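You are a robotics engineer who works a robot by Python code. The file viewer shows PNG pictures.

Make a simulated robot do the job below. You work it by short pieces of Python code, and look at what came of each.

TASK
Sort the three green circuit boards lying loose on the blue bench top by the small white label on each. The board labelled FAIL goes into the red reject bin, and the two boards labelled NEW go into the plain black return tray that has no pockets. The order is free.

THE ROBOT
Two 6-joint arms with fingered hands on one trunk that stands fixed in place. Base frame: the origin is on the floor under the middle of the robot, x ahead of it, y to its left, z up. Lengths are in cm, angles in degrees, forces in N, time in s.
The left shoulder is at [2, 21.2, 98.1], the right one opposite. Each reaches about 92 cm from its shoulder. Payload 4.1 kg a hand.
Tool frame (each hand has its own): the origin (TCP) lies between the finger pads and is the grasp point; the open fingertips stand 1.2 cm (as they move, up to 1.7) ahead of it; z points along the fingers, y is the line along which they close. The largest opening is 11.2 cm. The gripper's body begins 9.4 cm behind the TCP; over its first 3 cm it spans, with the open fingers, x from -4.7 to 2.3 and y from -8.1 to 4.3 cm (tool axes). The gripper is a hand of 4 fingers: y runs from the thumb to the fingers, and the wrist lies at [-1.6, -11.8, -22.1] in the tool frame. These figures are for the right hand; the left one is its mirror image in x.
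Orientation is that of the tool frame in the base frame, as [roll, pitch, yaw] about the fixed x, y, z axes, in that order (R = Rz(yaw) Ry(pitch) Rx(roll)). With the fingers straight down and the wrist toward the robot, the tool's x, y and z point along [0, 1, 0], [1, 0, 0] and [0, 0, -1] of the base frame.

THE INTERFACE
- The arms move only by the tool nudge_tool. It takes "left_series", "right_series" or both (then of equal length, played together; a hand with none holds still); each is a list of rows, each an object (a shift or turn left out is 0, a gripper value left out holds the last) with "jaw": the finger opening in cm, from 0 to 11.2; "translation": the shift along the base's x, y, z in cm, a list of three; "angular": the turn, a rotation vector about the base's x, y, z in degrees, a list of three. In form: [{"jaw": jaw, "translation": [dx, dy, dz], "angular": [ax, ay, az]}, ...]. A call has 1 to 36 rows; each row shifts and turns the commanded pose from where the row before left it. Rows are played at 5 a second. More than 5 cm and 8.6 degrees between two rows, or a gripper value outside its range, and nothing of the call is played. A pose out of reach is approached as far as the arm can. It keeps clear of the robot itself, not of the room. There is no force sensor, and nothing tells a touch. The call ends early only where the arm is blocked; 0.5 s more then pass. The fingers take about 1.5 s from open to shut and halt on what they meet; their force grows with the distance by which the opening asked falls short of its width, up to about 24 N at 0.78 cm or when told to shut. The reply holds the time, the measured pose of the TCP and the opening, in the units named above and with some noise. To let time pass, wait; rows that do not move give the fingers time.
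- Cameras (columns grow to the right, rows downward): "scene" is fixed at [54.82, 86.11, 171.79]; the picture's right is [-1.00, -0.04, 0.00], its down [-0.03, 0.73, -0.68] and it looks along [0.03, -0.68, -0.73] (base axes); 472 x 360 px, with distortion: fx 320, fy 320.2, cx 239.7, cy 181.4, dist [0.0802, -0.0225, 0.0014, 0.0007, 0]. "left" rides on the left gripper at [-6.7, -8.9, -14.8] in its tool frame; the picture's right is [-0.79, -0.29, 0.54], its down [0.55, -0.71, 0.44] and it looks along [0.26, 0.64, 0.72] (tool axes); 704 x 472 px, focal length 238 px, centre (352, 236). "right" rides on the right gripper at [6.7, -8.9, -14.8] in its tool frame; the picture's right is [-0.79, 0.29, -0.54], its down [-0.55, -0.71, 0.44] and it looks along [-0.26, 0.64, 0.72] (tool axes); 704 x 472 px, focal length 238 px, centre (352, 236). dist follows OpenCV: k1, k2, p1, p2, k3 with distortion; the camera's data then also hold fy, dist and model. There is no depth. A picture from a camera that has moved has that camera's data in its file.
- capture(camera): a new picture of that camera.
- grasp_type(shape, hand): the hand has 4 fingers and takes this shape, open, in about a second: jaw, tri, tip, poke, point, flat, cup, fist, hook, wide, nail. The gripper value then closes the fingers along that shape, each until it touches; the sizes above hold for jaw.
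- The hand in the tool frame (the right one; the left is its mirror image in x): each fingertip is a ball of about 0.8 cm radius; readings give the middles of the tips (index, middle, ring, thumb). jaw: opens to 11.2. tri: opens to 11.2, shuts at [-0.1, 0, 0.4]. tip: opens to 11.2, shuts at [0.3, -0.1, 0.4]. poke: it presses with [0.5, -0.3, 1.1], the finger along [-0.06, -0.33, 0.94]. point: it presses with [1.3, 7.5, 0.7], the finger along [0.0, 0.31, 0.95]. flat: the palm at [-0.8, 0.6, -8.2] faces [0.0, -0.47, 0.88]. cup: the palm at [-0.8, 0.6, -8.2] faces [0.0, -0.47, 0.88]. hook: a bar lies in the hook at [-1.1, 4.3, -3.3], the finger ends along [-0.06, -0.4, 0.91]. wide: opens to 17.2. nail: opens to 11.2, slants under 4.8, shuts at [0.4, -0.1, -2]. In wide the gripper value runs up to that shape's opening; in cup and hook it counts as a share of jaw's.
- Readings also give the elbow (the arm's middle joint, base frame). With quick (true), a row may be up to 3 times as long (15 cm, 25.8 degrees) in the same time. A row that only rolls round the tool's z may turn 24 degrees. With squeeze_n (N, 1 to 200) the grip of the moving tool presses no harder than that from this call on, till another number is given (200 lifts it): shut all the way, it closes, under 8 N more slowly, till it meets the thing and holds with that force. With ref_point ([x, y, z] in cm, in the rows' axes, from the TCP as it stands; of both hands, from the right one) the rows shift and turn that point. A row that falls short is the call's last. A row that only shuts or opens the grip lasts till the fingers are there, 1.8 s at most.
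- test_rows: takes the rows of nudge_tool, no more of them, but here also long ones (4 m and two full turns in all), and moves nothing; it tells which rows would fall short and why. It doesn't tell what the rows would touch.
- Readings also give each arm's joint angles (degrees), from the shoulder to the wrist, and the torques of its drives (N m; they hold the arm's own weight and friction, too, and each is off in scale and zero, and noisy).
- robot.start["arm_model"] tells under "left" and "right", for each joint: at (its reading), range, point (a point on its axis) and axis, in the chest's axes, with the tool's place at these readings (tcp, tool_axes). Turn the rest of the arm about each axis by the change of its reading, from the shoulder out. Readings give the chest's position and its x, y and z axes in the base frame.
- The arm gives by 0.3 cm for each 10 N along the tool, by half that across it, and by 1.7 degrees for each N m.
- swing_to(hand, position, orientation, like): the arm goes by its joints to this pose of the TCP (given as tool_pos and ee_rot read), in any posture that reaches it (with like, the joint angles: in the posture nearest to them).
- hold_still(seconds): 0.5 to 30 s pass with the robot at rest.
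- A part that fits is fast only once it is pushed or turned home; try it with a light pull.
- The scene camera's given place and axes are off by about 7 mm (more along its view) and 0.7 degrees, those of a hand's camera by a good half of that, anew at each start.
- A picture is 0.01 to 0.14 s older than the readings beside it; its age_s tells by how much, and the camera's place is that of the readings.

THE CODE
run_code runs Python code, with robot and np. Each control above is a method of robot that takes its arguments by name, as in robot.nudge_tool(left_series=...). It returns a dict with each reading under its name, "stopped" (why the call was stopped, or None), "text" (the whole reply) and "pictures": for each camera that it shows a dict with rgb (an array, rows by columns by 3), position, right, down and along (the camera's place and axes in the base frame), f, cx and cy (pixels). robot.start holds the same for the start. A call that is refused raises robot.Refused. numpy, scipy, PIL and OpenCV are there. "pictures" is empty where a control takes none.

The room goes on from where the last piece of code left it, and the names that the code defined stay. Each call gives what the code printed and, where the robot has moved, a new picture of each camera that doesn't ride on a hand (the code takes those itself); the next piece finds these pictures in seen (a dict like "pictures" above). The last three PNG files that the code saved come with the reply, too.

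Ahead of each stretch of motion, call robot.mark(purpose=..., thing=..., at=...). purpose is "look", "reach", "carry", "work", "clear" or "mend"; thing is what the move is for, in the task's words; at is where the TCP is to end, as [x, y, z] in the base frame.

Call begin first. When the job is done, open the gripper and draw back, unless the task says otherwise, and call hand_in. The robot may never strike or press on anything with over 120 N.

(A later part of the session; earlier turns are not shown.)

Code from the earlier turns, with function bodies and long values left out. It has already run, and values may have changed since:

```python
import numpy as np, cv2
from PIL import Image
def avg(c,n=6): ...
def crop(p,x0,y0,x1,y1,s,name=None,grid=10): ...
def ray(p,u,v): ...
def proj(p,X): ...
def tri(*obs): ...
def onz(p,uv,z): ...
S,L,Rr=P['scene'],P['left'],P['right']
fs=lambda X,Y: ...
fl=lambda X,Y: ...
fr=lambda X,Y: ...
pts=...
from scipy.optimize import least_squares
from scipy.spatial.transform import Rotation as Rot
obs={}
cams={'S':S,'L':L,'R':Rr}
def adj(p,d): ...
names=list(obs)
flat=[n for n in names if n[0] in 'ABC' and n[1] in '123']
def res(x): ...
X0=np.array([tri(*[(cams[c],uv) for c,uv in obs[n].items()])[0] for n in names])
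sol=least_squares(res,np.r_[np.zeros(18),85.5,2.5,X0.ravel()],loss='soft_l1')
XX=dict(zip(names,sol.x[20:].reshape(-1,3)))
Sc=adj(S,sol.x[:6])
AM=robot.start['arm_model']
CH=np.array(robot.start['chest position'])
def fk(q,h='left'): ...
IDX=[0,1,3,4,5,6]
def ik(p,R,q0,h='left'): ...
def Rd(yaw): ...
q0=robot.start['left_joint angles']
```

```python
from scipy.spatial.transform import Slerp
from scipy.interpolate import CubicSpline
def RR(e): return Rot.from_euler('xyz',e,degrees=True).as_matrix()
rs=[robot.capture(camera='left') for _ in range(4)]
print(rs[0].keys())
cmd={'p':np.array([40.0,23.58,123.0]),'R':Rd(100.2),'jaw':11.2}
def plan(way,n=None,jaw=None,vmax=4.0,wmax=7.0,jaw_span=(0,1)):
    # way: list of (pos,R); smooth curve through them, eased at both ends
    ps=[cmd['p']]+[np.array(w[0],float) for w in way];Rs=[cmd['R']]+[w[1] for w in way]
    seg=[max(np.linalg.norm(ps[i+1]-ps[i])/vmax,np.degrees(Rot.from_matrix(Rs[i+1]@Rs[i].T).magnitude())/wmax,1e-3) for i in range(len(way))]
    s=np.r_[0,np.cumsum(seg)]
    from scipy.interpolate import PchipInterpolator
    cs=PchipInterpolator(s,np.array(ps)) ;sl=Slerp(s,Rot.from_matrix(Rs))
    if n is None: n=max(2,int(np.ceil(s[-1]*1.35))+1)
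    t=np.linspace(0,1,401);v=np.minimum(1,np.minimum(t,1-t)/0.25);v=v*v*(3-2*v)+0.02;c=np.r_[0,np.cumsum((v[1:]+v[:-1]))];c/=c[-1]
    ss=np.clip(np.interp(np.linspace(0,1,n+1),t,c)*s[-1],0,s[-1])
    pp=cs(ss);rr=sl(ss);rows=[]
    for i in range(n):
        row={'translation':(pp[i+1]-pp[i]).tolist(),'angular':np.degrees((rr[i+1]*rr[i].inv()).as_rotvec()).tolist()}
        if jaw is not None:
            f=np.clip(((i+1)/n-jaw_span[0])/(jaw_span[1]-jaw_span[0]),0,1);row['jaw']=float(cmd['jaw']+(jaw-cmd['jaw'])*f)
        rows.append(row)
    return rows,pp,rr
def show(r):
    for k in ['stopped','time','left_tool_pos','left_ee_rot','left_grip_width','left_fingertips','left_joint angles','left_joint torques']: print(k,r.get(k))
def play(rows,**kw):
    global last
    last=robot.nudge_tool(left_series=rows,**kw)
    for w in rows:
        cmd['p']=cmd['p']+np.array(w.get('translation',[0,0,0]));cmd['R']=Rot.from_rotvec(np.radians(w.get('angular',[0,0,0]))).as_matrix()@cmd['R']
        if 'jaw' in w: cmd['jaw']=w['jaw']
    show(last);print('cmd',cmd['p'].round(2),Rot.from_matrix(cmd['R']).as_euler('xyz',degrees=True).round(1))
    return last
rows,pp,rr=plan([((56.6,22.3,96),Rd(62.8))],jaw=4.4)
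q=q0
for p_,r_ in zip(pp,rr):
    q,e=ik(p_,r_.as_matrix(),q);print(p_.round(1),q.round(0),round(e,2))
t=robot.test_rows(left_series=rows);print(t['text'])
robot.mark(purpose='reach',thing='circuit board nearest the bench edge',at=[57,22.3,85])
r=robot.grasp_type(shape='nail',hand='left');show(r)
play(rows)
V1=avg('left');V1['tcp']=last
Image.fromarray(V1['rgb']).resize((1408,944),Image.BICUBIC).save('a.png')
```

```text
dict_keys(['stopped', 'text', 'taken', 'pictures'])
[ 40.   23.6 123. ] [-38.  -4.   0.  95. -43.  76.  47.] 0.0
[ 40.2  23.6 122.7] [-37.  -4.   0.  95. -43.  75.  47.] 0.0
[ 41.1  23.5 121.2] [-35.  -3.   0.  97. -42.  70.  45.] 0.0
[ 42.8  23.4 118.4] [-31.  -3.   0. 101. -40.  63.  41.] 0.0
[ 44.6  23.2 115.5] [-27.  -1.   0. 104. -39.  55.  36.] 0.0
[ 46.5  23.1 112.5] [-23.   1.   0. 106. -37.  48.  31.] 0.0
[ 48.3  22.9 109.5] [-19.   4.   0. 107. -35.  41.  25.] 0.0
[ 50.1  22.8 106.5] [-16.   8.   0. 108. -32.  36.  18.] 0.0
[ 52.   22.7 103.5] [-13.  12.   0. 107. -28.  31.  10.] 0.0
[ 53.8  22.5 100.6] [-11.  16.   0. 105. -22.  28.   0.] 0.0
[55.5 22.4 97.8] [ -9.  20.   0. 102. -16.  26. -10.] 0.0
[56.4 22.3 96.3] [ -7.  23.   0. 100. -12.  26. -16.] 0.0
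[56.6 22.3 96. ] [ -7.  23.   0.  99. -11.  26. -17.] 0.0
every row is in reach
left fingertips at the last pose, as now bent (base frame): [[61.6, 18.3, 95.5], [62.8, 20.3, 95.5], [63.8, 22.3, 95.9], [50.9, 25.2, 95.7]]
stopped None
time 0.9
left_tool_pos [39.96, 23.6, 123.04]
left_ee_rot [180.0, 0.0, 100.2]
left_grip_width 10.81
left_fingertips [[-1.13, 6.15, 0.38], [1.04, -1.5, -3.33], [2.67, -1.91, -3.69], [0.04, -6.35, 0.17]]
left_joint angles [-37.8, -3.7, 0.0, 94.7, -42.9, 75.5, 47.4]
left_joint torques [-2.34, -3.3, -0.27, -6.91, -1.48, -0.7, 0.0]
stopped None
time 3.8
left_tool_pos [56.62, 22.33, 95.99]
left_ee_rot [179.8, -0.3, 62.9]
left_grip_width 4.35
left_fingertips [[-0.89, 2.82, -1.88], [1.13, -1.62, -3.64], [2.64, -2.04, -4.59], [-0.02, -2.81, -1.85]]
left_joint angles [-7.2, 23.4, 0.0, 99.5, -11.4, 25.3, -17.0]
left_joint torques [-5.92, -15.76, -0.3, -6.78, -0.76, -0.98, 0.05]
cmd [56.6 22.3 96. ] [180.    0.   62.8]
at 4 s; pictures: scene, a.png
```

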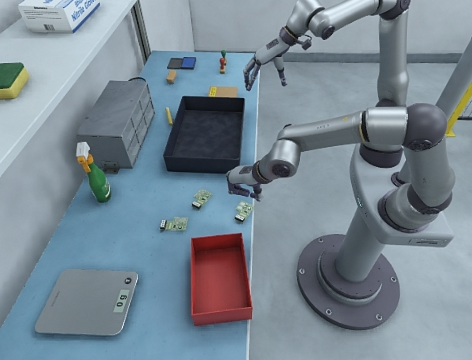

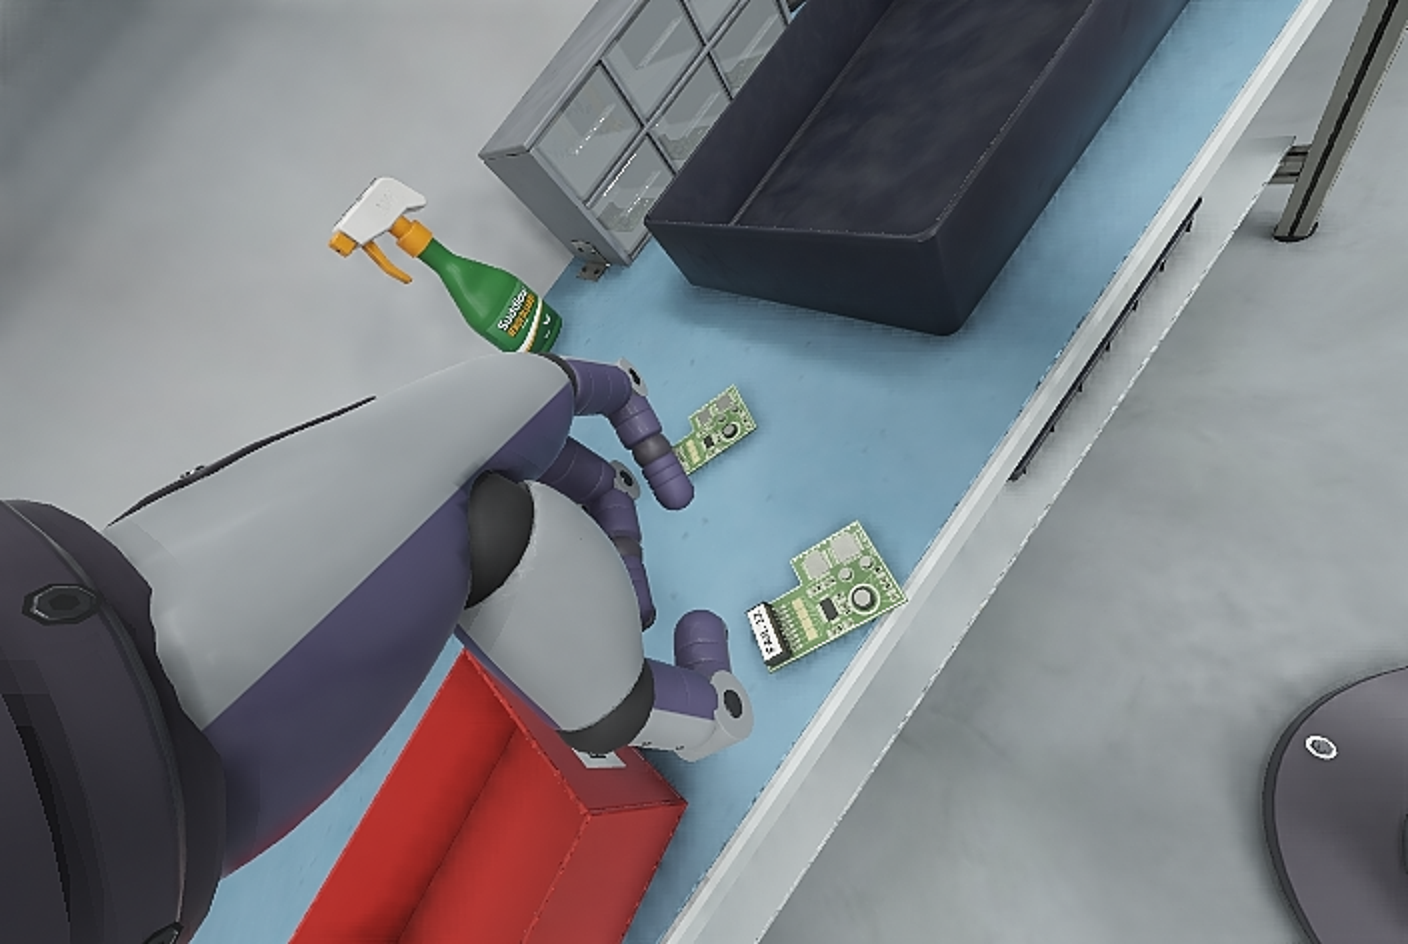

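```python
crop(V1,365,250,465,345,12,'a.png');
crop(V1,305,175,395,335,7,'b.png');
S1=avg('scene');crop(S1,205,140,305,230,11,'c.png');
print({k:v for k,v in V1.items() if k not in('rgb','tcp')})
```

```text
{'position': array([ 45.54,  20.45, 110.75]), 'right': array([-0.6143, -0.5741, -0.5412]), 'down': array([-0.3799,  0.8164, -0.4349]), 'along': array([ 0.6916, -0.0616, -0.7196]), 'f': 238.2, 'cx': 352.0, 'cy': 236.0, 'age_s': 0.048}
at 4 s; pictures: a.png, b.png, c.png
```

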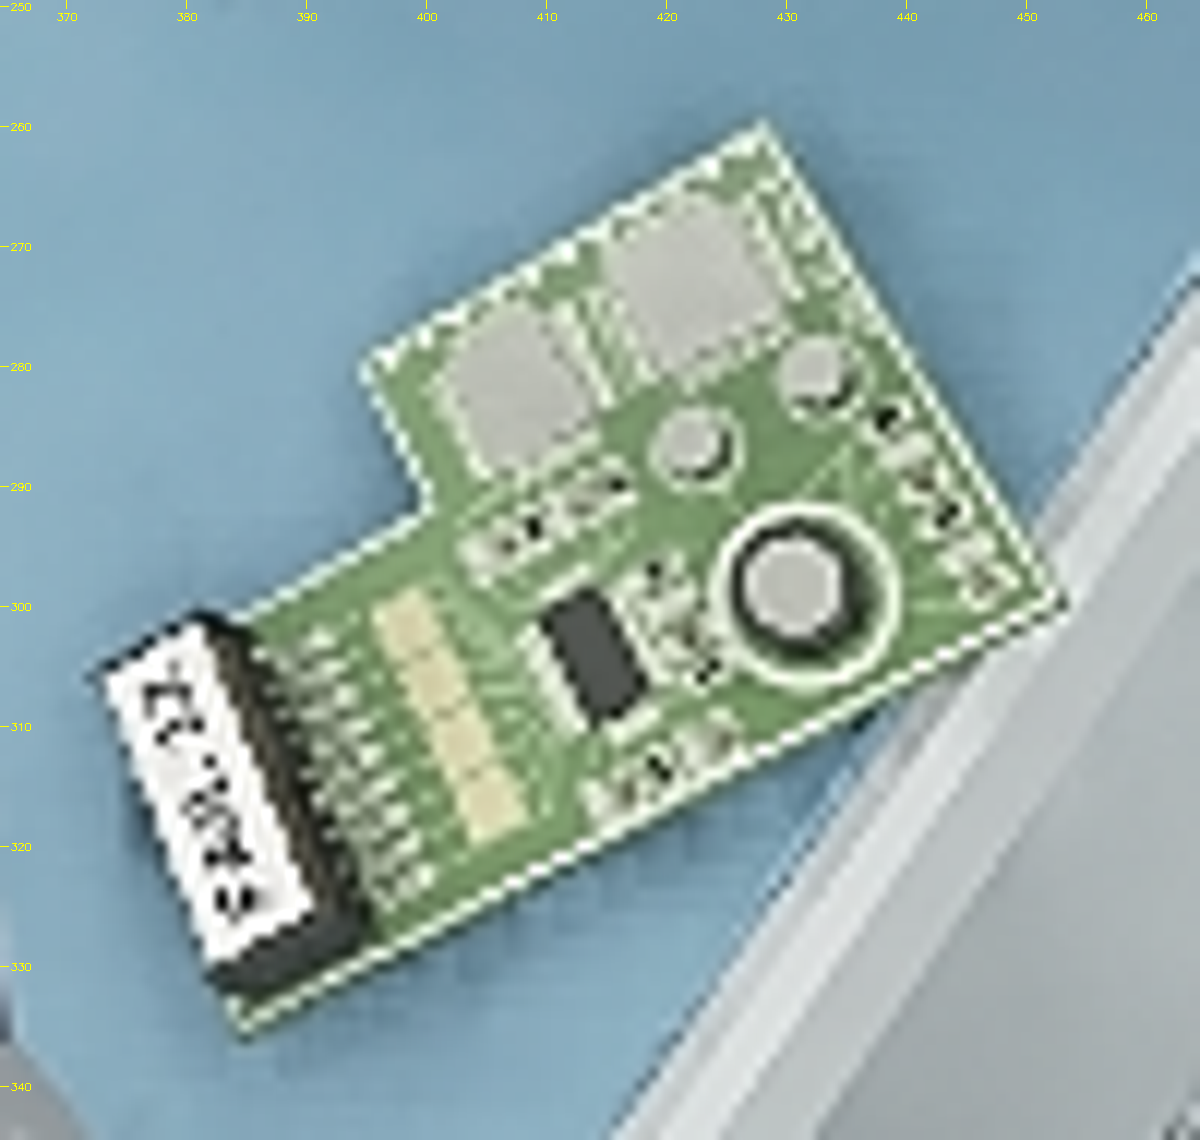

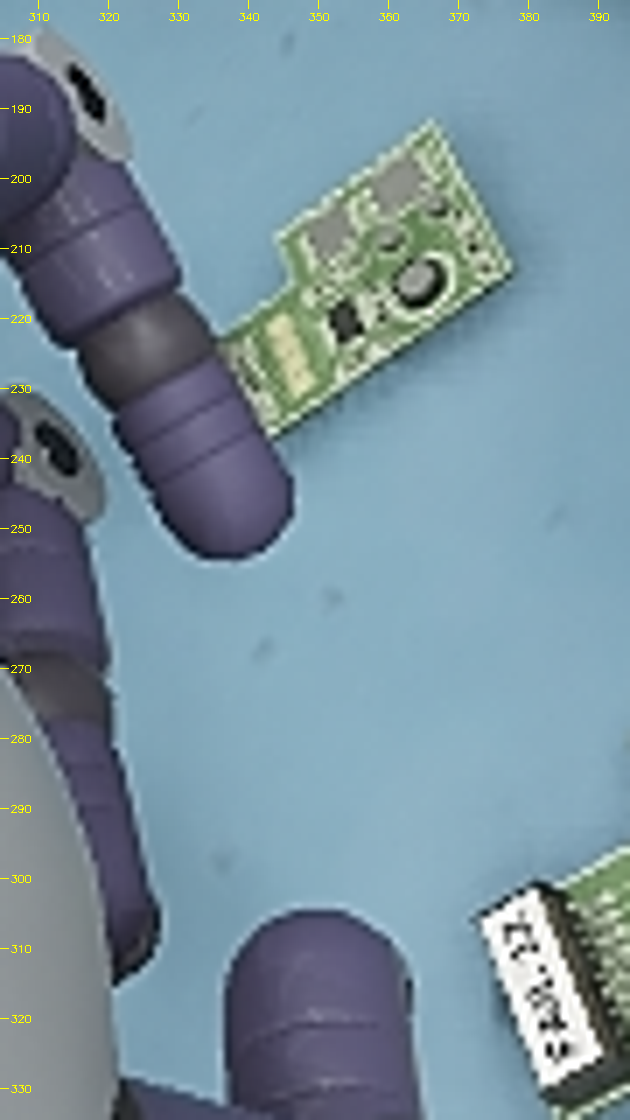

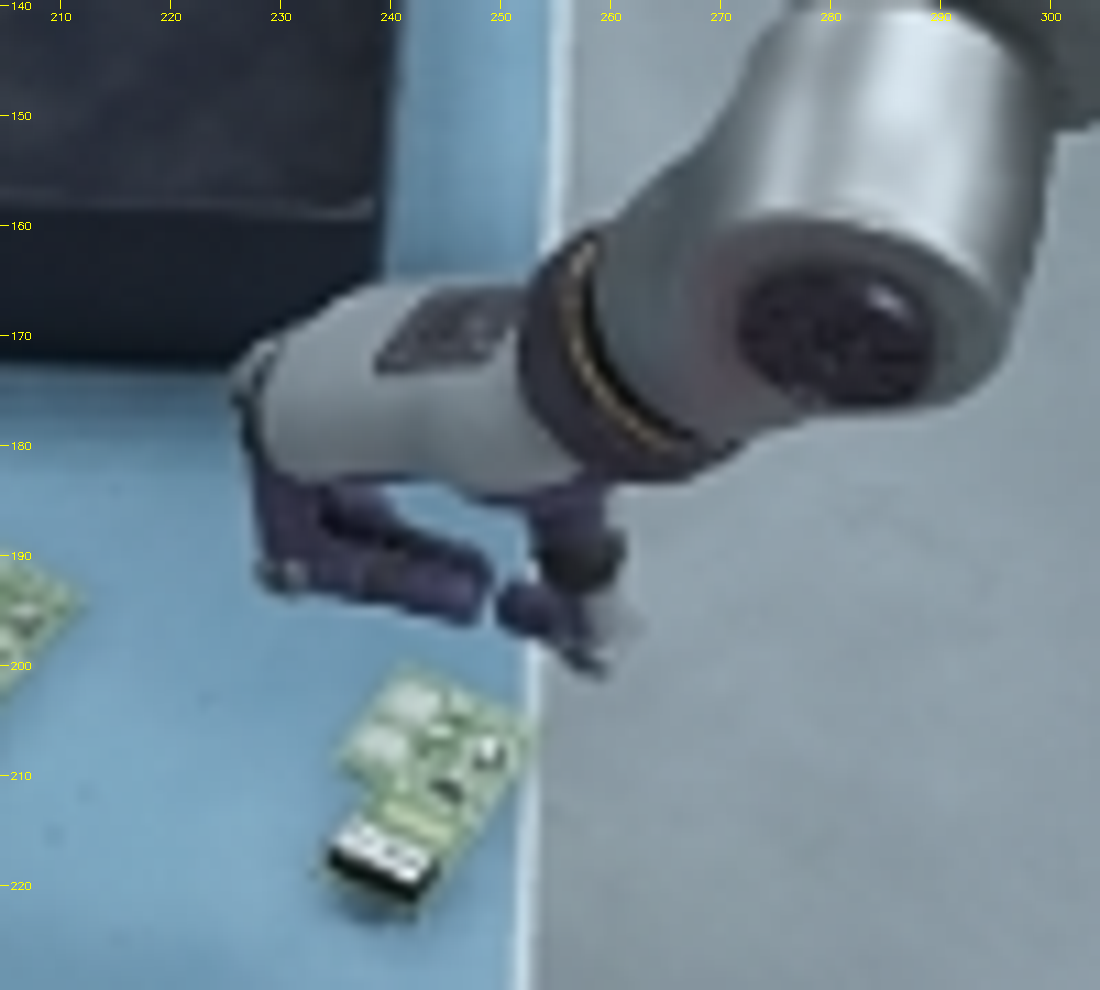

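```python
def tool(r,h='left'): return np.array(r[h+'_tool_pos']),RR(r[h+'_ee_rot'])
def adjc(p,d):
    B=np.array([p['right'],p['down'],p['along']]).T
    return adj(p,np.r_[B@d[:3],B@d[3:]])
tp,tR=tool(last)
tips=[tp+tR@np.array(f) for f in last['left_fingertips']]
print([proj(V1,t).round(1) for t in tips])
fa=lambda X,Y:(365+X/12,250+Y/12); fb=lambda X,Y:(305+X/7,175+Y/7)
views={'S':(S,0),'L':(L,1),'R':(Rr,2),'V1':(V1,1)}
def add(v,d):
    for n,uv in d.items(): obs.setdefault(n,{})[v]=uv
add('V1',{'A1':fa(1068,602),'A2':fa(765,118),'A3':fa(356,366),'A4':fa(421,510),'A5':fa(241,1036),'Al':fa(205,790),'B1':fb(515,268),'B2':fb(433,119),'B3':fb(274,238),
 'T1':(936/2,238/2),'T2':(645/2,218/2),'K1':(479/2,155/2),'K2':(529/2,151/2),'K3':(625/2,266/2),'R2':(587/2,813/2),'R2b':(687/2,802/2),'b1':(1321/2,747/2),'R1':(467/2,651/2)})
add('L',{'A4':fl(692,752),'A5':fl(503,880)});add('R',{'A4':fr(376,641)})
known=[('V1',tips[0],fb(225,490)),('V1',tips[3],fb(318,1000))]
def BA():
    global XX,CC,DD
    names=list(obs);vn=list(views)
    X0=np.array([tri(*[(views[c][0],uv) for c,uv in obs[n].items()])[0] for n in names])
    flat=[n for n in names if n[0] in 'ABC' and n[1] in '123456']
    nv=len(vn)
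    def mk(x):
        D=x[:18].reshape(3,6);E=x[20:20+6*nv].reshape(nv,6)
        return {v:adjc(views[v][0],D[views[v][1]]+E[i]) for i,v in enumerate(vn)},D,E
    def res(x):
        cc,D,E=mk(x);X=x[20+6*nv:].reshape(-1,3);r=[]
        r+=list(D[0]/0.5)+list(D[1]/0.3)+list(D[2]/0.3)+list((E/np.array([.03]*3+[.07]*3)).ravel())
        for n,Xi in zip(names,X):
            w=0.5 if n[0] in 'ABC' else 0.9
            for c,uv in obs[n].items(): r+=list((proj(cc[c],Xi)-np.array(uv))/w)
            if n in flat: r.append((Xi[2]-x[18])/0.03)
        for v,Xk,uv in known: r+=list((proj(cc[v],Xk)-np.array(uv))/1.2)
        bs=[onz(cc['S'],np.array(uv)/3,x[19]) for uv in [(962,719),(905,814),(986,935),(1136,951),(1181,837)]]
        rr=np.array([np.hypot(*b[:2]) for b in bs]); r+=list((rr-rr.mean())/0.4)
        r+=[(X[names.index(b)][2]-x[19])/0.3 for b in ['b1','b2']]
        return np.array(r)
    sol=least_squares(res,np.r_[np.zeros(18),85.4,5,np.zeros(6*nv),X0.ravel()],loss='soft_l1')
    CC,DD,E=mk(sol.x);XX=dict(zip(names,sol.x[20+6*nv:].reshape(-1,3)))
    print(DD.round(2),sol.x[18:20],sol.cost,'sd z',np.sqrt(np.diag(np.linalg.inv(sol.jac.T@sol.jac)))[18])
    for n in sorted(names): print(n,XX[n].round(2),end='; ')
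    print();print([(proj(CC[v],Xk)-np.array(uv)).round(1) for v,Xk,uv in known])
BA()
u=XX['A5']-XX['A1'];print(np.linalg.norm(u),np.degrees(np.arctan2(u[1],u[0])));u/=np.linalg.norm(u);v=np.array([u[1],-u[0],0])
for n in ['A2','A3','A4','A5','Al']: d=XX[n]-XX['A1'];print(n,round(d@u,2),round(d@v,2))
for uv in [(88,672),(207,610),(213,972),(316,915)]:
    d=onz(CC['V1'],fa(*uv),XX['Al'][2])-XX['A1'];print(round(d@u,2),round(d@v,2))
```

```text
[array([338.9, 241.6]), array([315.3, 299.4]), array([287.2, 314. ]), array([350.9, 314.1])]
[[-0.28  0.27 -0.84 -0.12 -0.22 -0.15]
 [ 0.05 -0.32 -0.12 -0.07  0.16 -0.03]
 [ 0.    0.1  -0.08  0.16  0.09  0.36]] [85.34928033  5.28100176] 29.063751954242903 sd z 0.24054435268332297
A1 [53.25 18.06 85.35]; A2 [57.84 15.66 85.35]; A3 [59.96 19.79 85.35]; A4 [58.47 20.57 85.35]; A5 [57.11 25.46 85.35]; Al [58.15 23.84 86.49]; B1 [68.18 13.16 85.35]; B2 [72.78 10.74 85.35]; B3 [74.95 14.82 85.35]; Bl [73.13 18.95 86.49]; C1 [75.39 29.03 85.35]; C2 [75.44 23.83 85.35]; C3 [79.98 23.82 85.35]; Cl [82.85 27.4  86.35]; K1 [115.55   1.21 100.75]; K2 [100.29   1.33 100.26]; K3 [100.45   1.35  85.  ]; R1 [71.69 36.35 92.18]; R2 [57.29 33.88 92.32]; R2b [57.13 33.78 84.97]; T1 [59.38  2.61 92.72]; T2 [86.43  2.36 92.97]; T3f [ 86.4  -37.25  85.01]; b1 [24.66 -0.79  5.27]; b2 [13.31 20.78  5.29]; 
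[array([0.4, 0.1]), array([-1.1,  0.1])]
8.354259287692003 62.48530017135487
A2 0.0 5.18
A3 4.64 5.16
A4 4.65 3.47
A5 8.35 -0.0
Al 7.4 1.68
8.05 3.26
6.7 3.2
7.93 0.25
6.83 0.26
at 4 s; pictures: none, as the robot has not moved
```

```python
def on_tool_x(p,uv,x,tp,tR):
    o,d=ray(p,*uv);o=tR.T@(o-tp);d=tR.T@d;return o+d*(x-o[0])/d[0]
for n,uv,x in [('mid PIP cap',fb(57,448),1.13-0.85),('mid DIP',fb(72,688),1.13),('mid tip',fb(100,905),1.13),('idx PIP cap',fb(85,92),-1.0-0.85),('idx DIP',fb(147,345),-0.95),('idx tip',fb(225,490),-0.89),('thumb tip',fb(318,1000),0),('thumb IP cap',(733/2,703/2),-0.95)]:
    print(n,on_tool_x(CC['V1'],uv,x,tp,tR).round(2))
a=crop(V1,270,170,400,390,6,'a.png')
R1=avg('right');Image.fromarray(R1['rgb'][0:250,0:300]).resize((1200,1000),Image.BICUBIC).save('b.png')
```

```text
mid PIP cap [ 0.28  3.58 -3.22]
mid DIP [ 1.13  1.07 -2.71]
mid tip [ 1.13 -1.54 -3.08]
idx PIP cap [-1.85  7.14 -4.17]
idx DIP [-0.95  4.51 -2.81]
idx tip [-0.89  2.8  -1.94]
thumb tip [ 0.   -2.76 -1.66]
thumb IP cap [-0.95 -5.37 -2.87]
at 4 s; pictures: a.png, b.png
```

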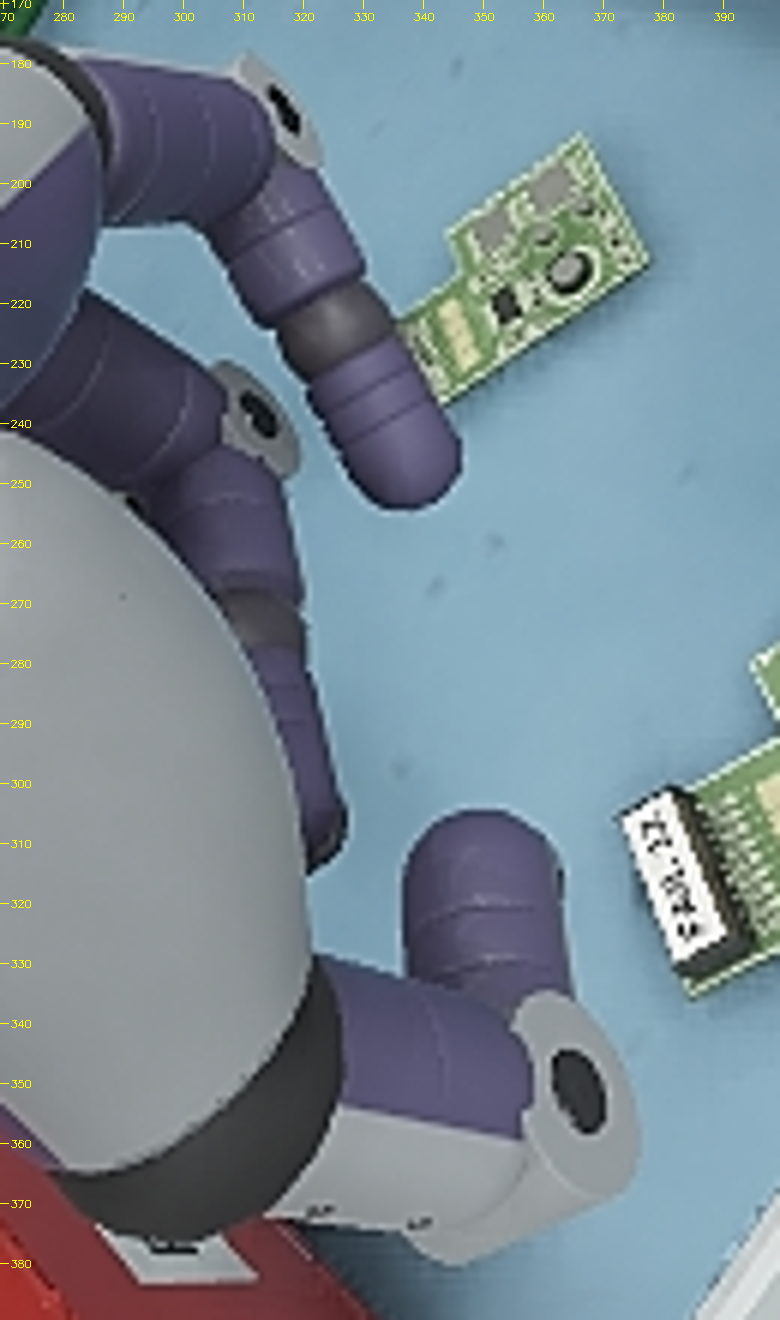

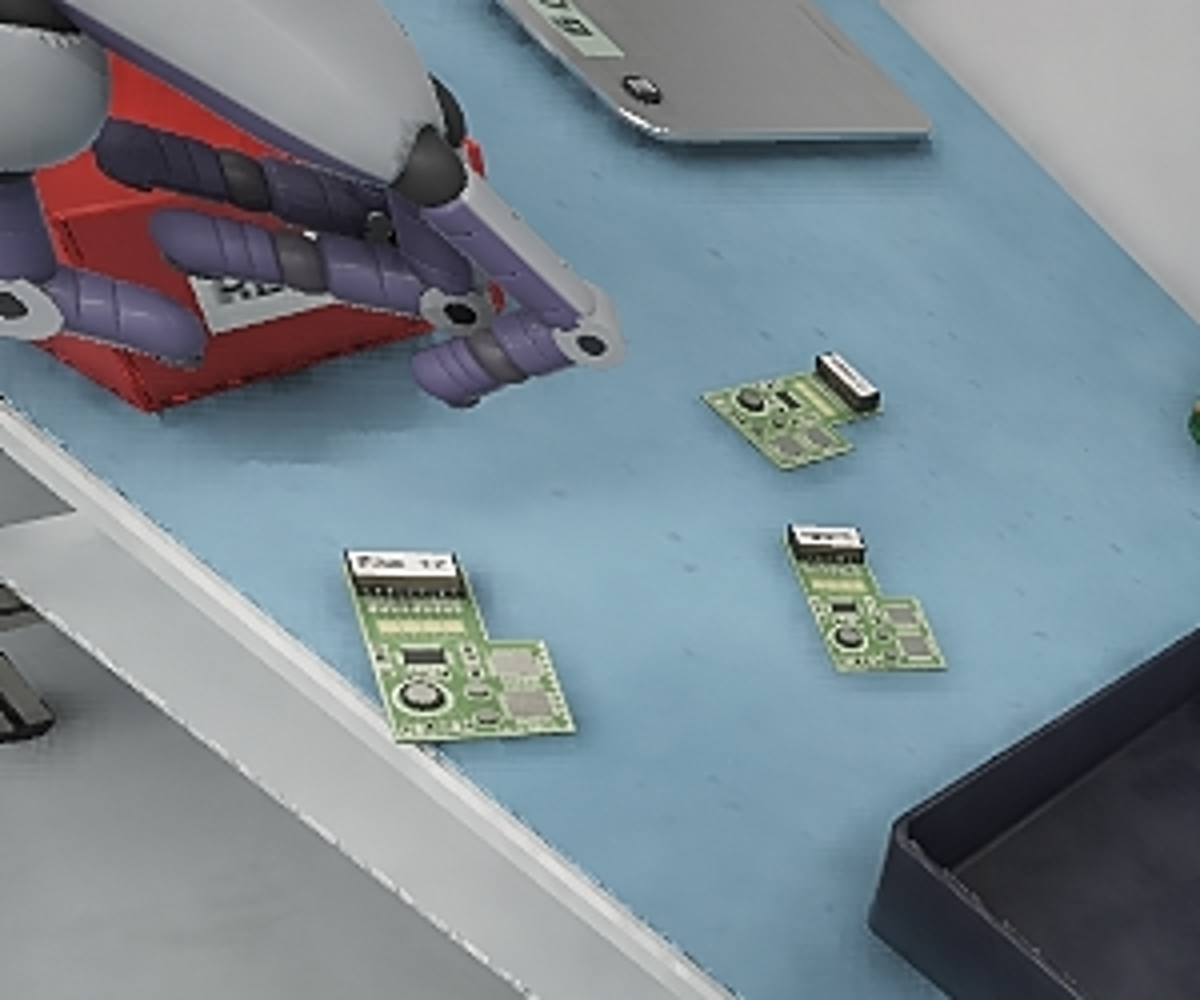

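```python
def frame(o,ang):
    u=np.array([np.cos(np.radians(ang)),np.sin(np.radians(ang)),0]);return np.array(o,float),u,np.array([u[1],-u[0],0])
oA,uA,vA=frame(XX['A1'],62.5)
ft=np.array(last['left_fingertips']);mid=(ft[0]+ft[3])/2;print(mid)
RA=Rot.from_rotvec(np.radians(6)*vA).as_matrix()@Rd(70.5)
print('x axis',RA[:,0],'pinch',RA@(ft[0]-ft[3]),vA)
G=oA+7.3*uA+1.75*vA;G[2]=85.95
pA=G-RA@mid;print(G,pA)
rows,pp,rr=plan([(pA+[0,0,2.3],RA)],vmax=2.2)
q=last['left_joint angles']
for p_,r_ in list(zip(pp,rr))+[(pA,rr[-1])]:
    q,e=ik(p_,r_.as_matrix(),q);print(p_.round(1),q.round(0),round(e,2))
robot.mark(purpose='reach',thing='circuit board labelled FAIL',at=pA.round(1).tolist())
play(rows)
V2=avg('left');V2['tcp']=last
crop(V2,290,200,470,380,7,'a.png')
R2=avg('right');crop(R2,40,70,170,200,9,'b.png');
```

```text
[-0.455  0.005 -1.865]
x axis [0.33130197 0.93782964 0.1035112 ] pinch [ 5.01540892 -2.70183329  0.02168362] [ 0.88701083 -0.46174861  0.        ]
[58.17074876 23.72228574 85.95      ] [58.40679556 24.32358949 84.14224152]
[56.6 22.3 96. ] [ -7.  23.   0.  99. -11.  26. -17.] 0.0
[56.7 22.4 95.7] [ -7.  24.   0. 100. -12.  25. -16.] 0.0
[56.9 22.6 94.4] [ -7.  24.   0. 102. -16.  21. -12.] 0.0
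[57.2 23.  92.8] [ -6.  25.   0. 106. -24.  17.  -5.] 0.0
[57.5 23.3 91.2] [ -4.  26.   0. 110. -39.  12.   9.] 0.0
[57.8 23.6 89.6] [  1.  27.   0. 116. -77.   6.  44.] 0.0
[58.1 24.  88.1] [   6.   28.    0.  116. -117.    4.   80.] 0.0
[58.3 24.3 86.8] [   9.   30.    0.  115. -134.    4.   96.] 0.0
[58.4 24.3 86.4] [   9.   30.    0.  114. -137.    4.   99.] 0.0
[58.4 24.3 84.1] [  12.   33.    0.  112. -157.    4.  117.] 0.0
stopped None
time 6.1
left_tool_pos [58.3, 24.31, 86.37]
left_ee_rot [179.1, -5.9, 70.5]
left_grip_width 4.38
left_fingertips [[-0.87, 2.87, -1.88], [1.12, -1.59, -3.51], [2.68, -2.12, -4.52], [-0.09, -2.95, -1.72]]
left_joint angles [9.0, 30.3, 0.0, 114.6, -136.3, 4.5, 97.9]
left_joint torques [-5.64, -17.36, -0.29, -6.01, 0.06, 0.1, 0.04]
cmd [58.41 24.32 86.44] [179.2  -5.9  70.5]
at 6 s; pictures: scene, a.png, b.png
```

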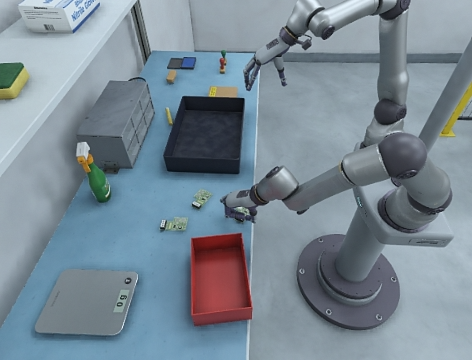

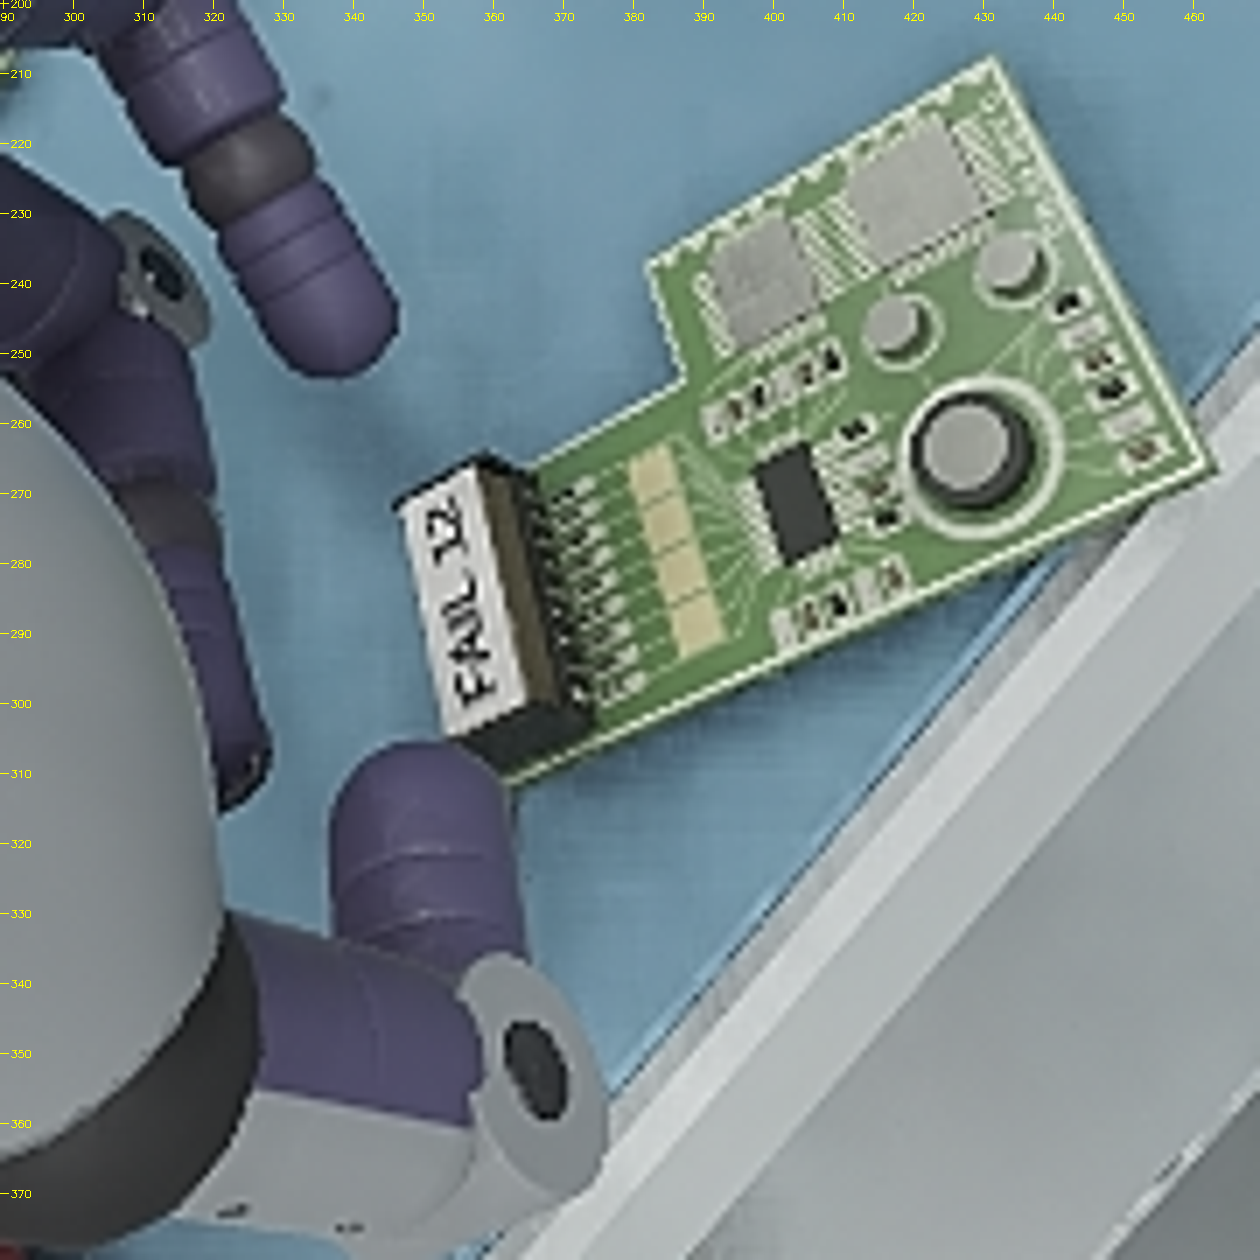

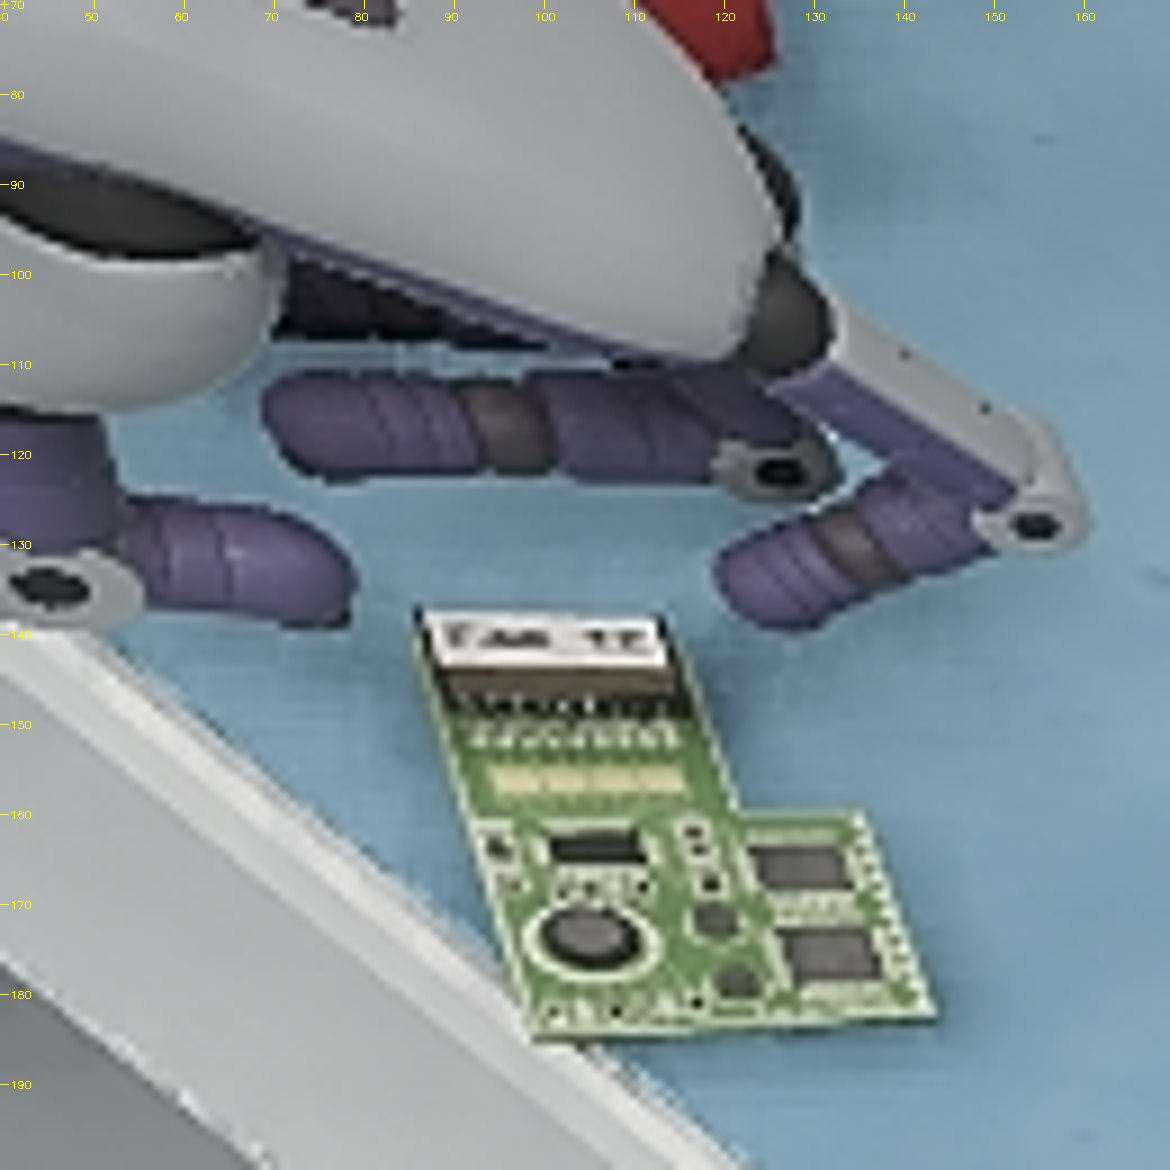

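```python
f2=lambda X,Y:(290+X/7,200+Y/7); f3=lambda X,Y:(40+X/9,70+Y/9)
views['V2']=(V2,1)
add('V2',{'A1':f2(1215,464),'A2':f2(994,54),'A3':f2(645,263),'A4':f2(679,381),'Al':f2(463,598)})
tp,tR=tool(last)
ftm=np.array([[-0.88,2.85,-1.88],[1.12,-1.6,-3.55],[2.66,-2.1,-4.55],[-0.06,-2.88,-1.8]])
tips=[tp+tR@f for f in ftm]
print([proj(CC['R'],t).round(1) for t in tips],f3(775,577),f3(295,565))
known+=[('R',tips[0],f3(778,577)),('R',tips[3],f3(293,565))]
BA()
print([proj(CC['R'],t).round(1) for t in tips])
oA,uA,vA=frame(XX['A1'],np.degrees(np.arctan2(*(XX['A5']-XX['A1'])[1::-1])))
for t in tips: d=t-oA;print(round(d@uA,2),round(d@vA,2),round(t[2],2))
for uv in [(392,503),(483,450),(452,742),(528,706)]:
    d=onz(CC['V2'],f2(*uv),XX['Al'][2])-oA;print(round(d@uA,2),round(d@vA,2))
def chk(pp,rr,q=None,step=1):
    q=np.array(last['left_joint angles'] if q is None else q);mx=0
    for i,(p_,r_) in enumerate(zip(pp,rr)):
        q1,e=ik(p_,r_.as_matrix(),q);d=np.abs(q1-q).max();q=q1
        if i%step==0 or i==len(pp)-1: print(p_.round(1),q.round(0),round(e,2),'dq',round(d))
    return q
save=dict(cmd);cmd['p']=pA.copy()
rows,pp,rr=plan([(pA+[0,0,4],RA),((59.5,29,96.5),Rd(80)),((61.5,41,96.5),Rd(95)),((62.3,47.5,86),Rd(100))],vmax=3.5)
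chk(pp,rr);cmd.update(save)
```

```text
[array([124. , 134.7]), array([ 74.7, 116.6]), array([ 62.1, 101.6]), array([ 69.1, 132.6])] (126.11111111111111, 134.11111111111111) (72.77777777777777, 132.77777777777777)
[[-0.17  0.27 -0.8  -0.08 -0.22 -0.16]
 [ 0.06 -0.3  -0.28 -0.09  0.13 -0.05]
 [-0.    0.11 -0.2   0.19  0.08  0.33]] [85.46869121  5.57053039] 33.83352395226145 sd z 0.16778624388264293
A1 [53.15 18.06 85.47]; A2 [57.73 15.69 85.47]; A3 [59.83 19.77 85.47]; A4 [58.36 20.57 85.47]; A5 [56.98 25.46 85.47]; Al [58.03 23.8  86.6 ]; B1 [68.06 13.17 85.47]; B2 [72.65 10.75 85.47]; B3 [74.83 14.84 85.47]; Bl [73.   18.96 86.61]; C1 [75.25 29.04 85.47]; C2 [75.3  23.83 85.47]; C3 [79.84 23.83 85.47]; Cl [82.69 27.41 86.48]; K1 [115.34   1.26 100.89]; K2 [100.12   1.38 100.39]; K3 [100.28   1.39  85.16]; R1 [71.55 36.35 92.29]; R2 [57.16 33.88 92.42]; R2b [57.   33.77 85.08]; T1 [59.27  2.61 92.84]; T2 [86.28  2.39 93.11]; T3f [ 86.25 -37.15  85.18]; b1 [24.61 -0.8   5.55]; b2 [13.23 20.75  5.58]; 
[array([0.4, 0. ]), array([-1.3, -0.8]), array([-1.5,  0.9]), array([-2.2,  0.1])]
[array([124.9, 135. ]), array([ 76. , 116.9]), array([ 63.5, 102. ]), array([ 70.3, 132.9])]
7.24 4.64 88.19
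8.44 -0.05 89.99
9.78 -0.75 91.14
7.28 -1.15 88.11
7.99 3.21
6.64 3.22
7.81 0.26
6.81 0.26
[58.4 24.3 84.1] [  12.   33.    0.  112. -157.    4.  117.] 0.0 dq 21
[58.4 24.3 84.4] [  11.   33.    0.  112. -155.    4.  115.] 0.0 dq 2
[58.4 24.3 85.5] [  10.   31.    0.  113. -146.    4.  107.] 0.0 dq 9
[58.4 24.3 87.6] [   7.   29.    0.  116. -125.    5.   88.] 0.0 dq 21
[58.5 24.8 90.8] [  1.  26.   0. 115. -81.   9.  52.] 0.0 dq 44
[58.9 26.4 94.3] [ -3.  24.   0. 106. -43.  17.  20.] 0.0 dq 38
[59.4 28.4 96.4] [ -3.  24.   0.  99. -31.  23.  10.] 0.0 dq 12
[59.9 30.8 96.5] [ -1.  24.   0.  97. -31.  24.  11.] 0.0 dq 2
[60.4 34.2 96.5] [  2.  25.   0.  94. -30.  26.  11.] 0.0 dq 3
[61.  37.8 96.5] [  5.  26.   0.  90. -29.  27.  10.] 0.0 dq 4
[61.5 40.7 96.5] [  8.  27.   0.  87. -30.  28.  12.] 0.0 dq 3
[61.8 42.8 95.8] [ 10.  29.   0.  84. -28.  29.  10.] 0.0 dq 2
[62.  44.7 93.5] [ 12.  31.   0.  84. -29.  26.  10.] 0.0 dq 3
[62.2 46.2 90.3] [ 15.  33.   0.  85. -31.  22.  12.] 0.0 dq 4
[62.3 47.1 87.6] [ 17.  35.   0.  87. -35.  18.  16.] 0.0 dq 4
[62.3 47.4 86.3] [ 18.  36.   0.  88. -39.  16.  19.] 0.0 dq 3
[62.3 47.5 86. ] [ 18.  36.   0.  88. -40.  15.  20.] 0.0 dq 1
at 6 s; pictures: none, as the robot has not moved
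```

```python
rows,pp,rr=plan([(cmd['p']+0.1*uA+[0,0,-2.17],cmd['R'])],n=4)
play(rows)
if last['stopped'] is None:
    play([{'jaw':0}],squeeze_n=10)
V3=avg('left',3);crop(V3,290,180,480,380,6,'a.png')
R3=avg('right',3);crop(R3,40,80,170,200,9,'b.png');
```

```text
stopped None
time 7.4
left_tool_pos [58.42, 24.36, 84.19]
left_ee_rot [179.2, -5.9, 70.4]
left_grip_width 4.38
left_fingertips [[-0.87, 2.87, -1.88], [1.12, -1.59, -3.51], [2.68, -2.12, -4.52], [-0.09, -2.95, -1.72]]
left_joint angles [11.8, 32.9, 0.0, 111.5, -157.1, 3.2, 116.5]
left_joint torques [-6.23, -18.03, -0.25, -5.36, 0.25, 0.43, 0.06]
cmd [58.45 24.41 84.27] [179.2  -5.9  70.5]
stopped None
time 8.9
left_tool_pos [58.4, 24.34, 84.21]
left_ee_rot [179.2, -5.9, 70.4]
left_grip_width 2.86
left_fingertips [[-0.86, 2.08, -1.97], [1.13, -2.08, -4.48], [2.77, -2.41, -5.61], [-0.11, -2.42, -1.97]]
left_joint angles [11.8, 32.9, 0.0, 111.6, -157.2, 3.2, 116.6]
left_joint torques [-6.2, -17.76, -0.28, -5.5, 0.25, 0.39, 0.06]
cmd [58.45 24.41 84.27] [179.2  -5.9  70.5]
at 9 s; pictures: scene, a.png, b.png
```

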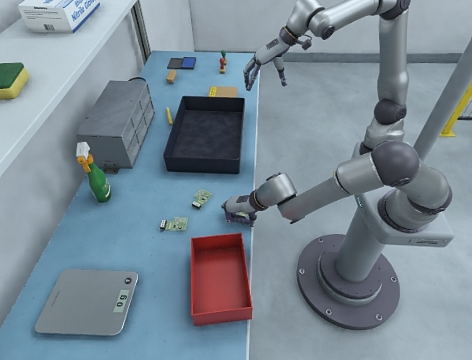

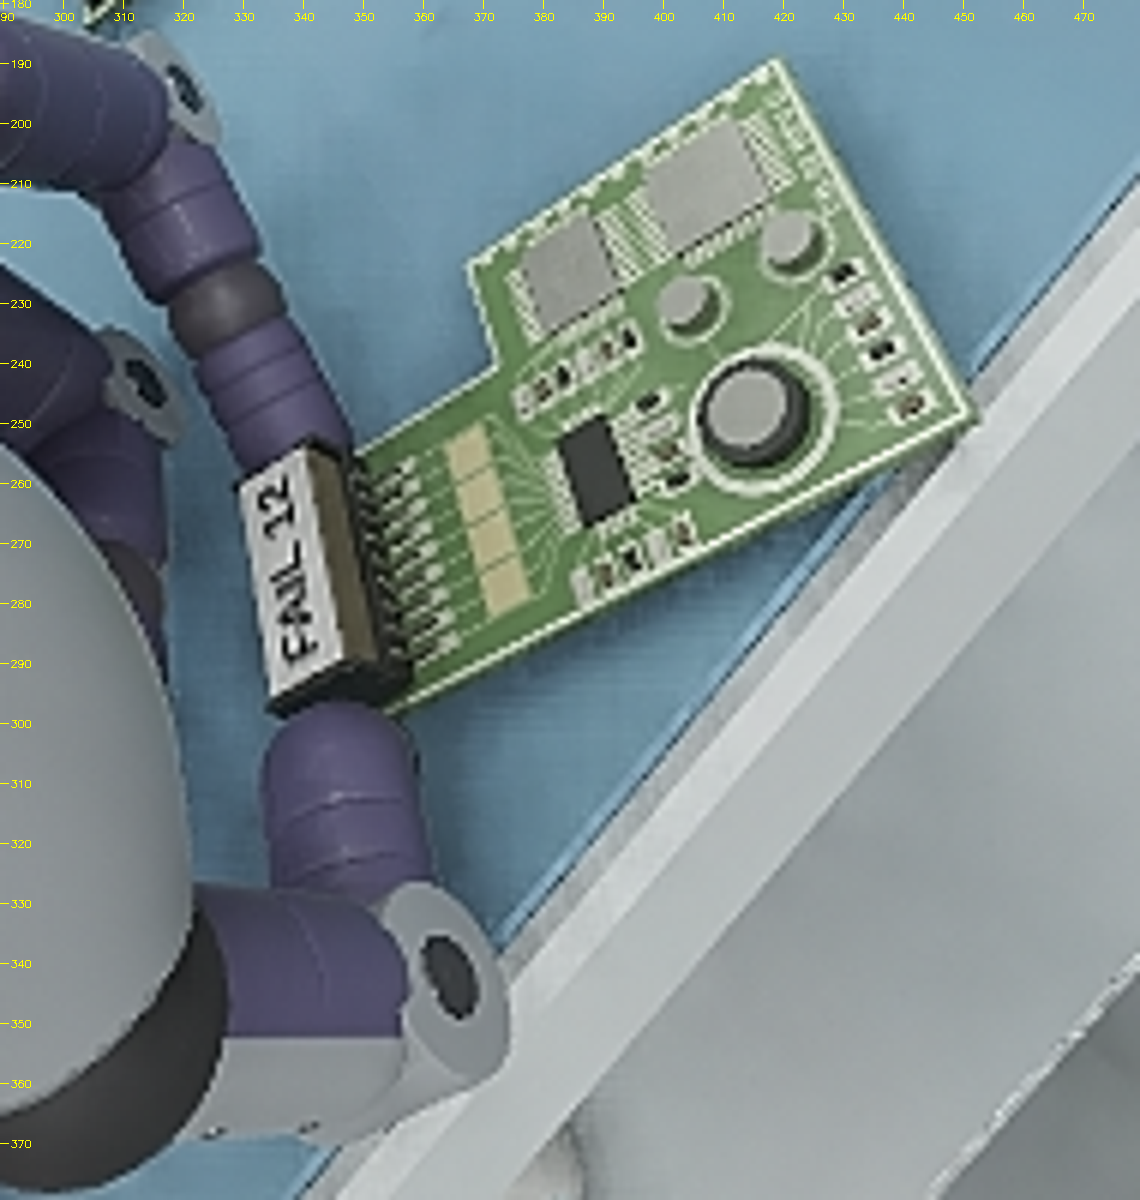

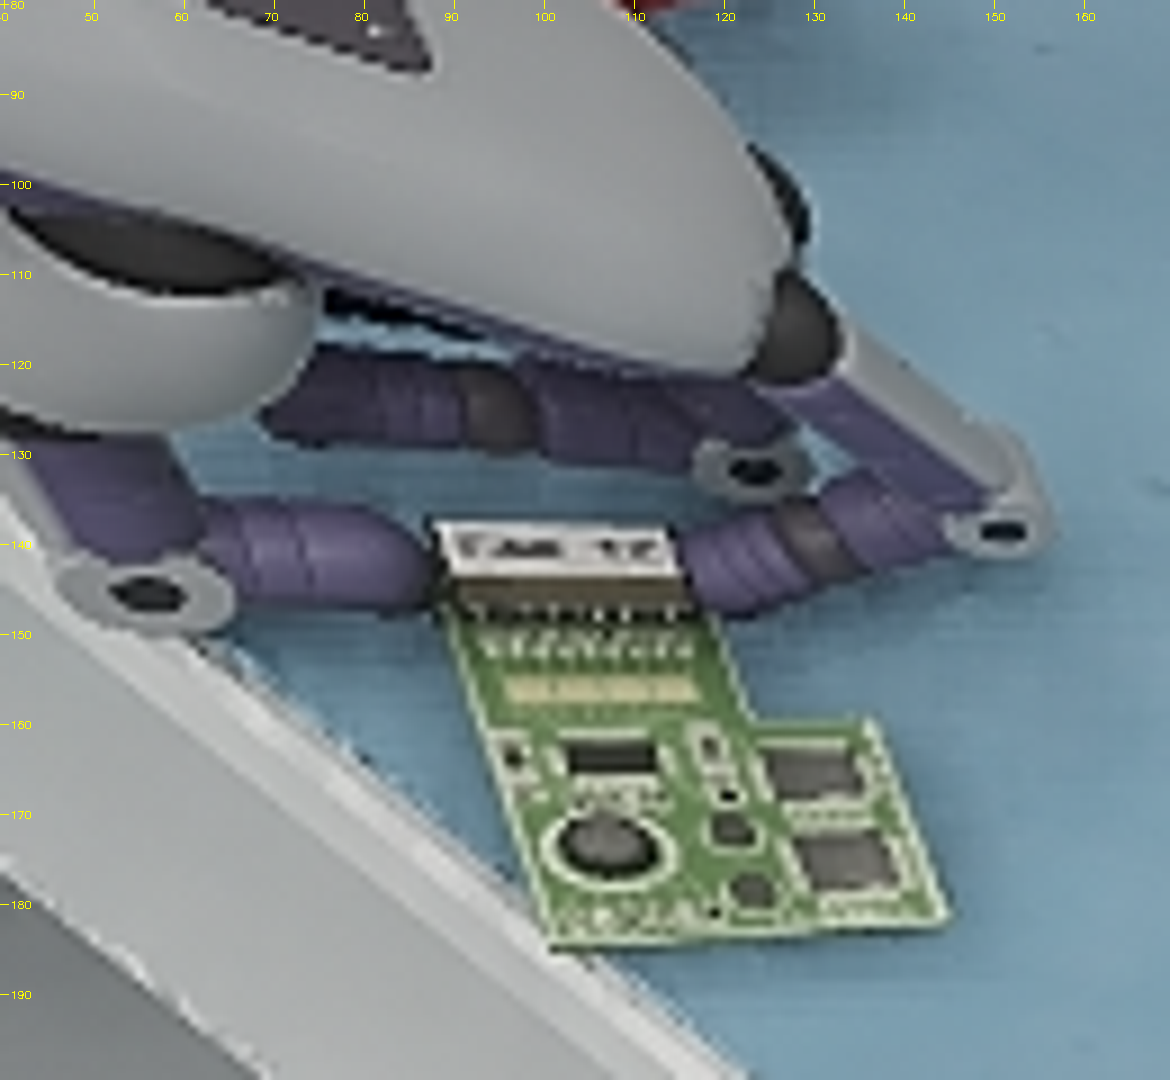

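```python
tp,tR=tool(last)
V3c=adjc(V3,DD[1]);g=lambda X,Y:(290+X/6,180+Y/6);h=lambda X,Y:(40+X/9,80+Y/9)
for n,a_,b_ in [('idxPIPcap',g(187,92),h(1002,530)),('midPIPcap',g(145,385),h(755,470)),('thumbIPcap',g(450,977),h(147,595)),('idxDIP',g(225,312),h(812,540))]:
    X,e=tri((V3c,a_),(CC['R'],b_));print(n,(tR.T@(X-tp)).round(2),e)
print('idxMCP',on_tool_x(CC['R'],h(790,325),-1.3,tp,tR).round(2),'thumbMCP',on_tool_x(CC['R'],h(150,250),-1.2,tp,tR).round(2))
# board in tool frame
Bt={}
for n,uv in [('A1',g(978,412)),('A2',g(778,56)),('A3',g(467,264)),('A4',g(496,368))]:
    X=onz(V3c,uv,85.47);Bt[n]=tR.T@(X-tp);print(n,X.round(2),Bt[n].round(2))
S3=avg('scene');crop(S3,180,180,300,335,7,'a.png')
Image.fromarray(V3['rgb']).resize((1408,944),Image.BICUBIC).save('b.png')
Image.fromarray(R3['rgb'][0:220,0:240]).resize((1200,1100),Image.BICUBIC).save('c.png')
```

```text
idxPIPcap [-1.9   5.78 -4.36] [np.float64(0.01), np.float64(0.01)]
midPIPcap [ 0.49  3.01 -3.18] [np.float64(0.03), np.float64(0.03)]
thumbIPcap [-0.5  -4.88 -2.08] [np.float64(0.02), np.float64(0.02)]
idxDIP [-0.9  3.3 -3.1] [np.float64(0.06), np.float64(0.06)]
idxMCP [-1.3   3.35 -8.9 ] thumbMCP [ -1.2   -3.25 -10.26]
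A1 [53.32 17.99 85.47] [-7.51 -2.62 -2.08]
A2 [57.93 15.72 85.47] [-8.1   2.48 -2.07]
A3 [59.96 19.81 85.47] [-3.59  3.01 -1.6 ]
A4 [58.47 20.6  85.47] [-3.35  1.35 -1.59]
at 9 s; pictures: a.png, b.png, c.png
```

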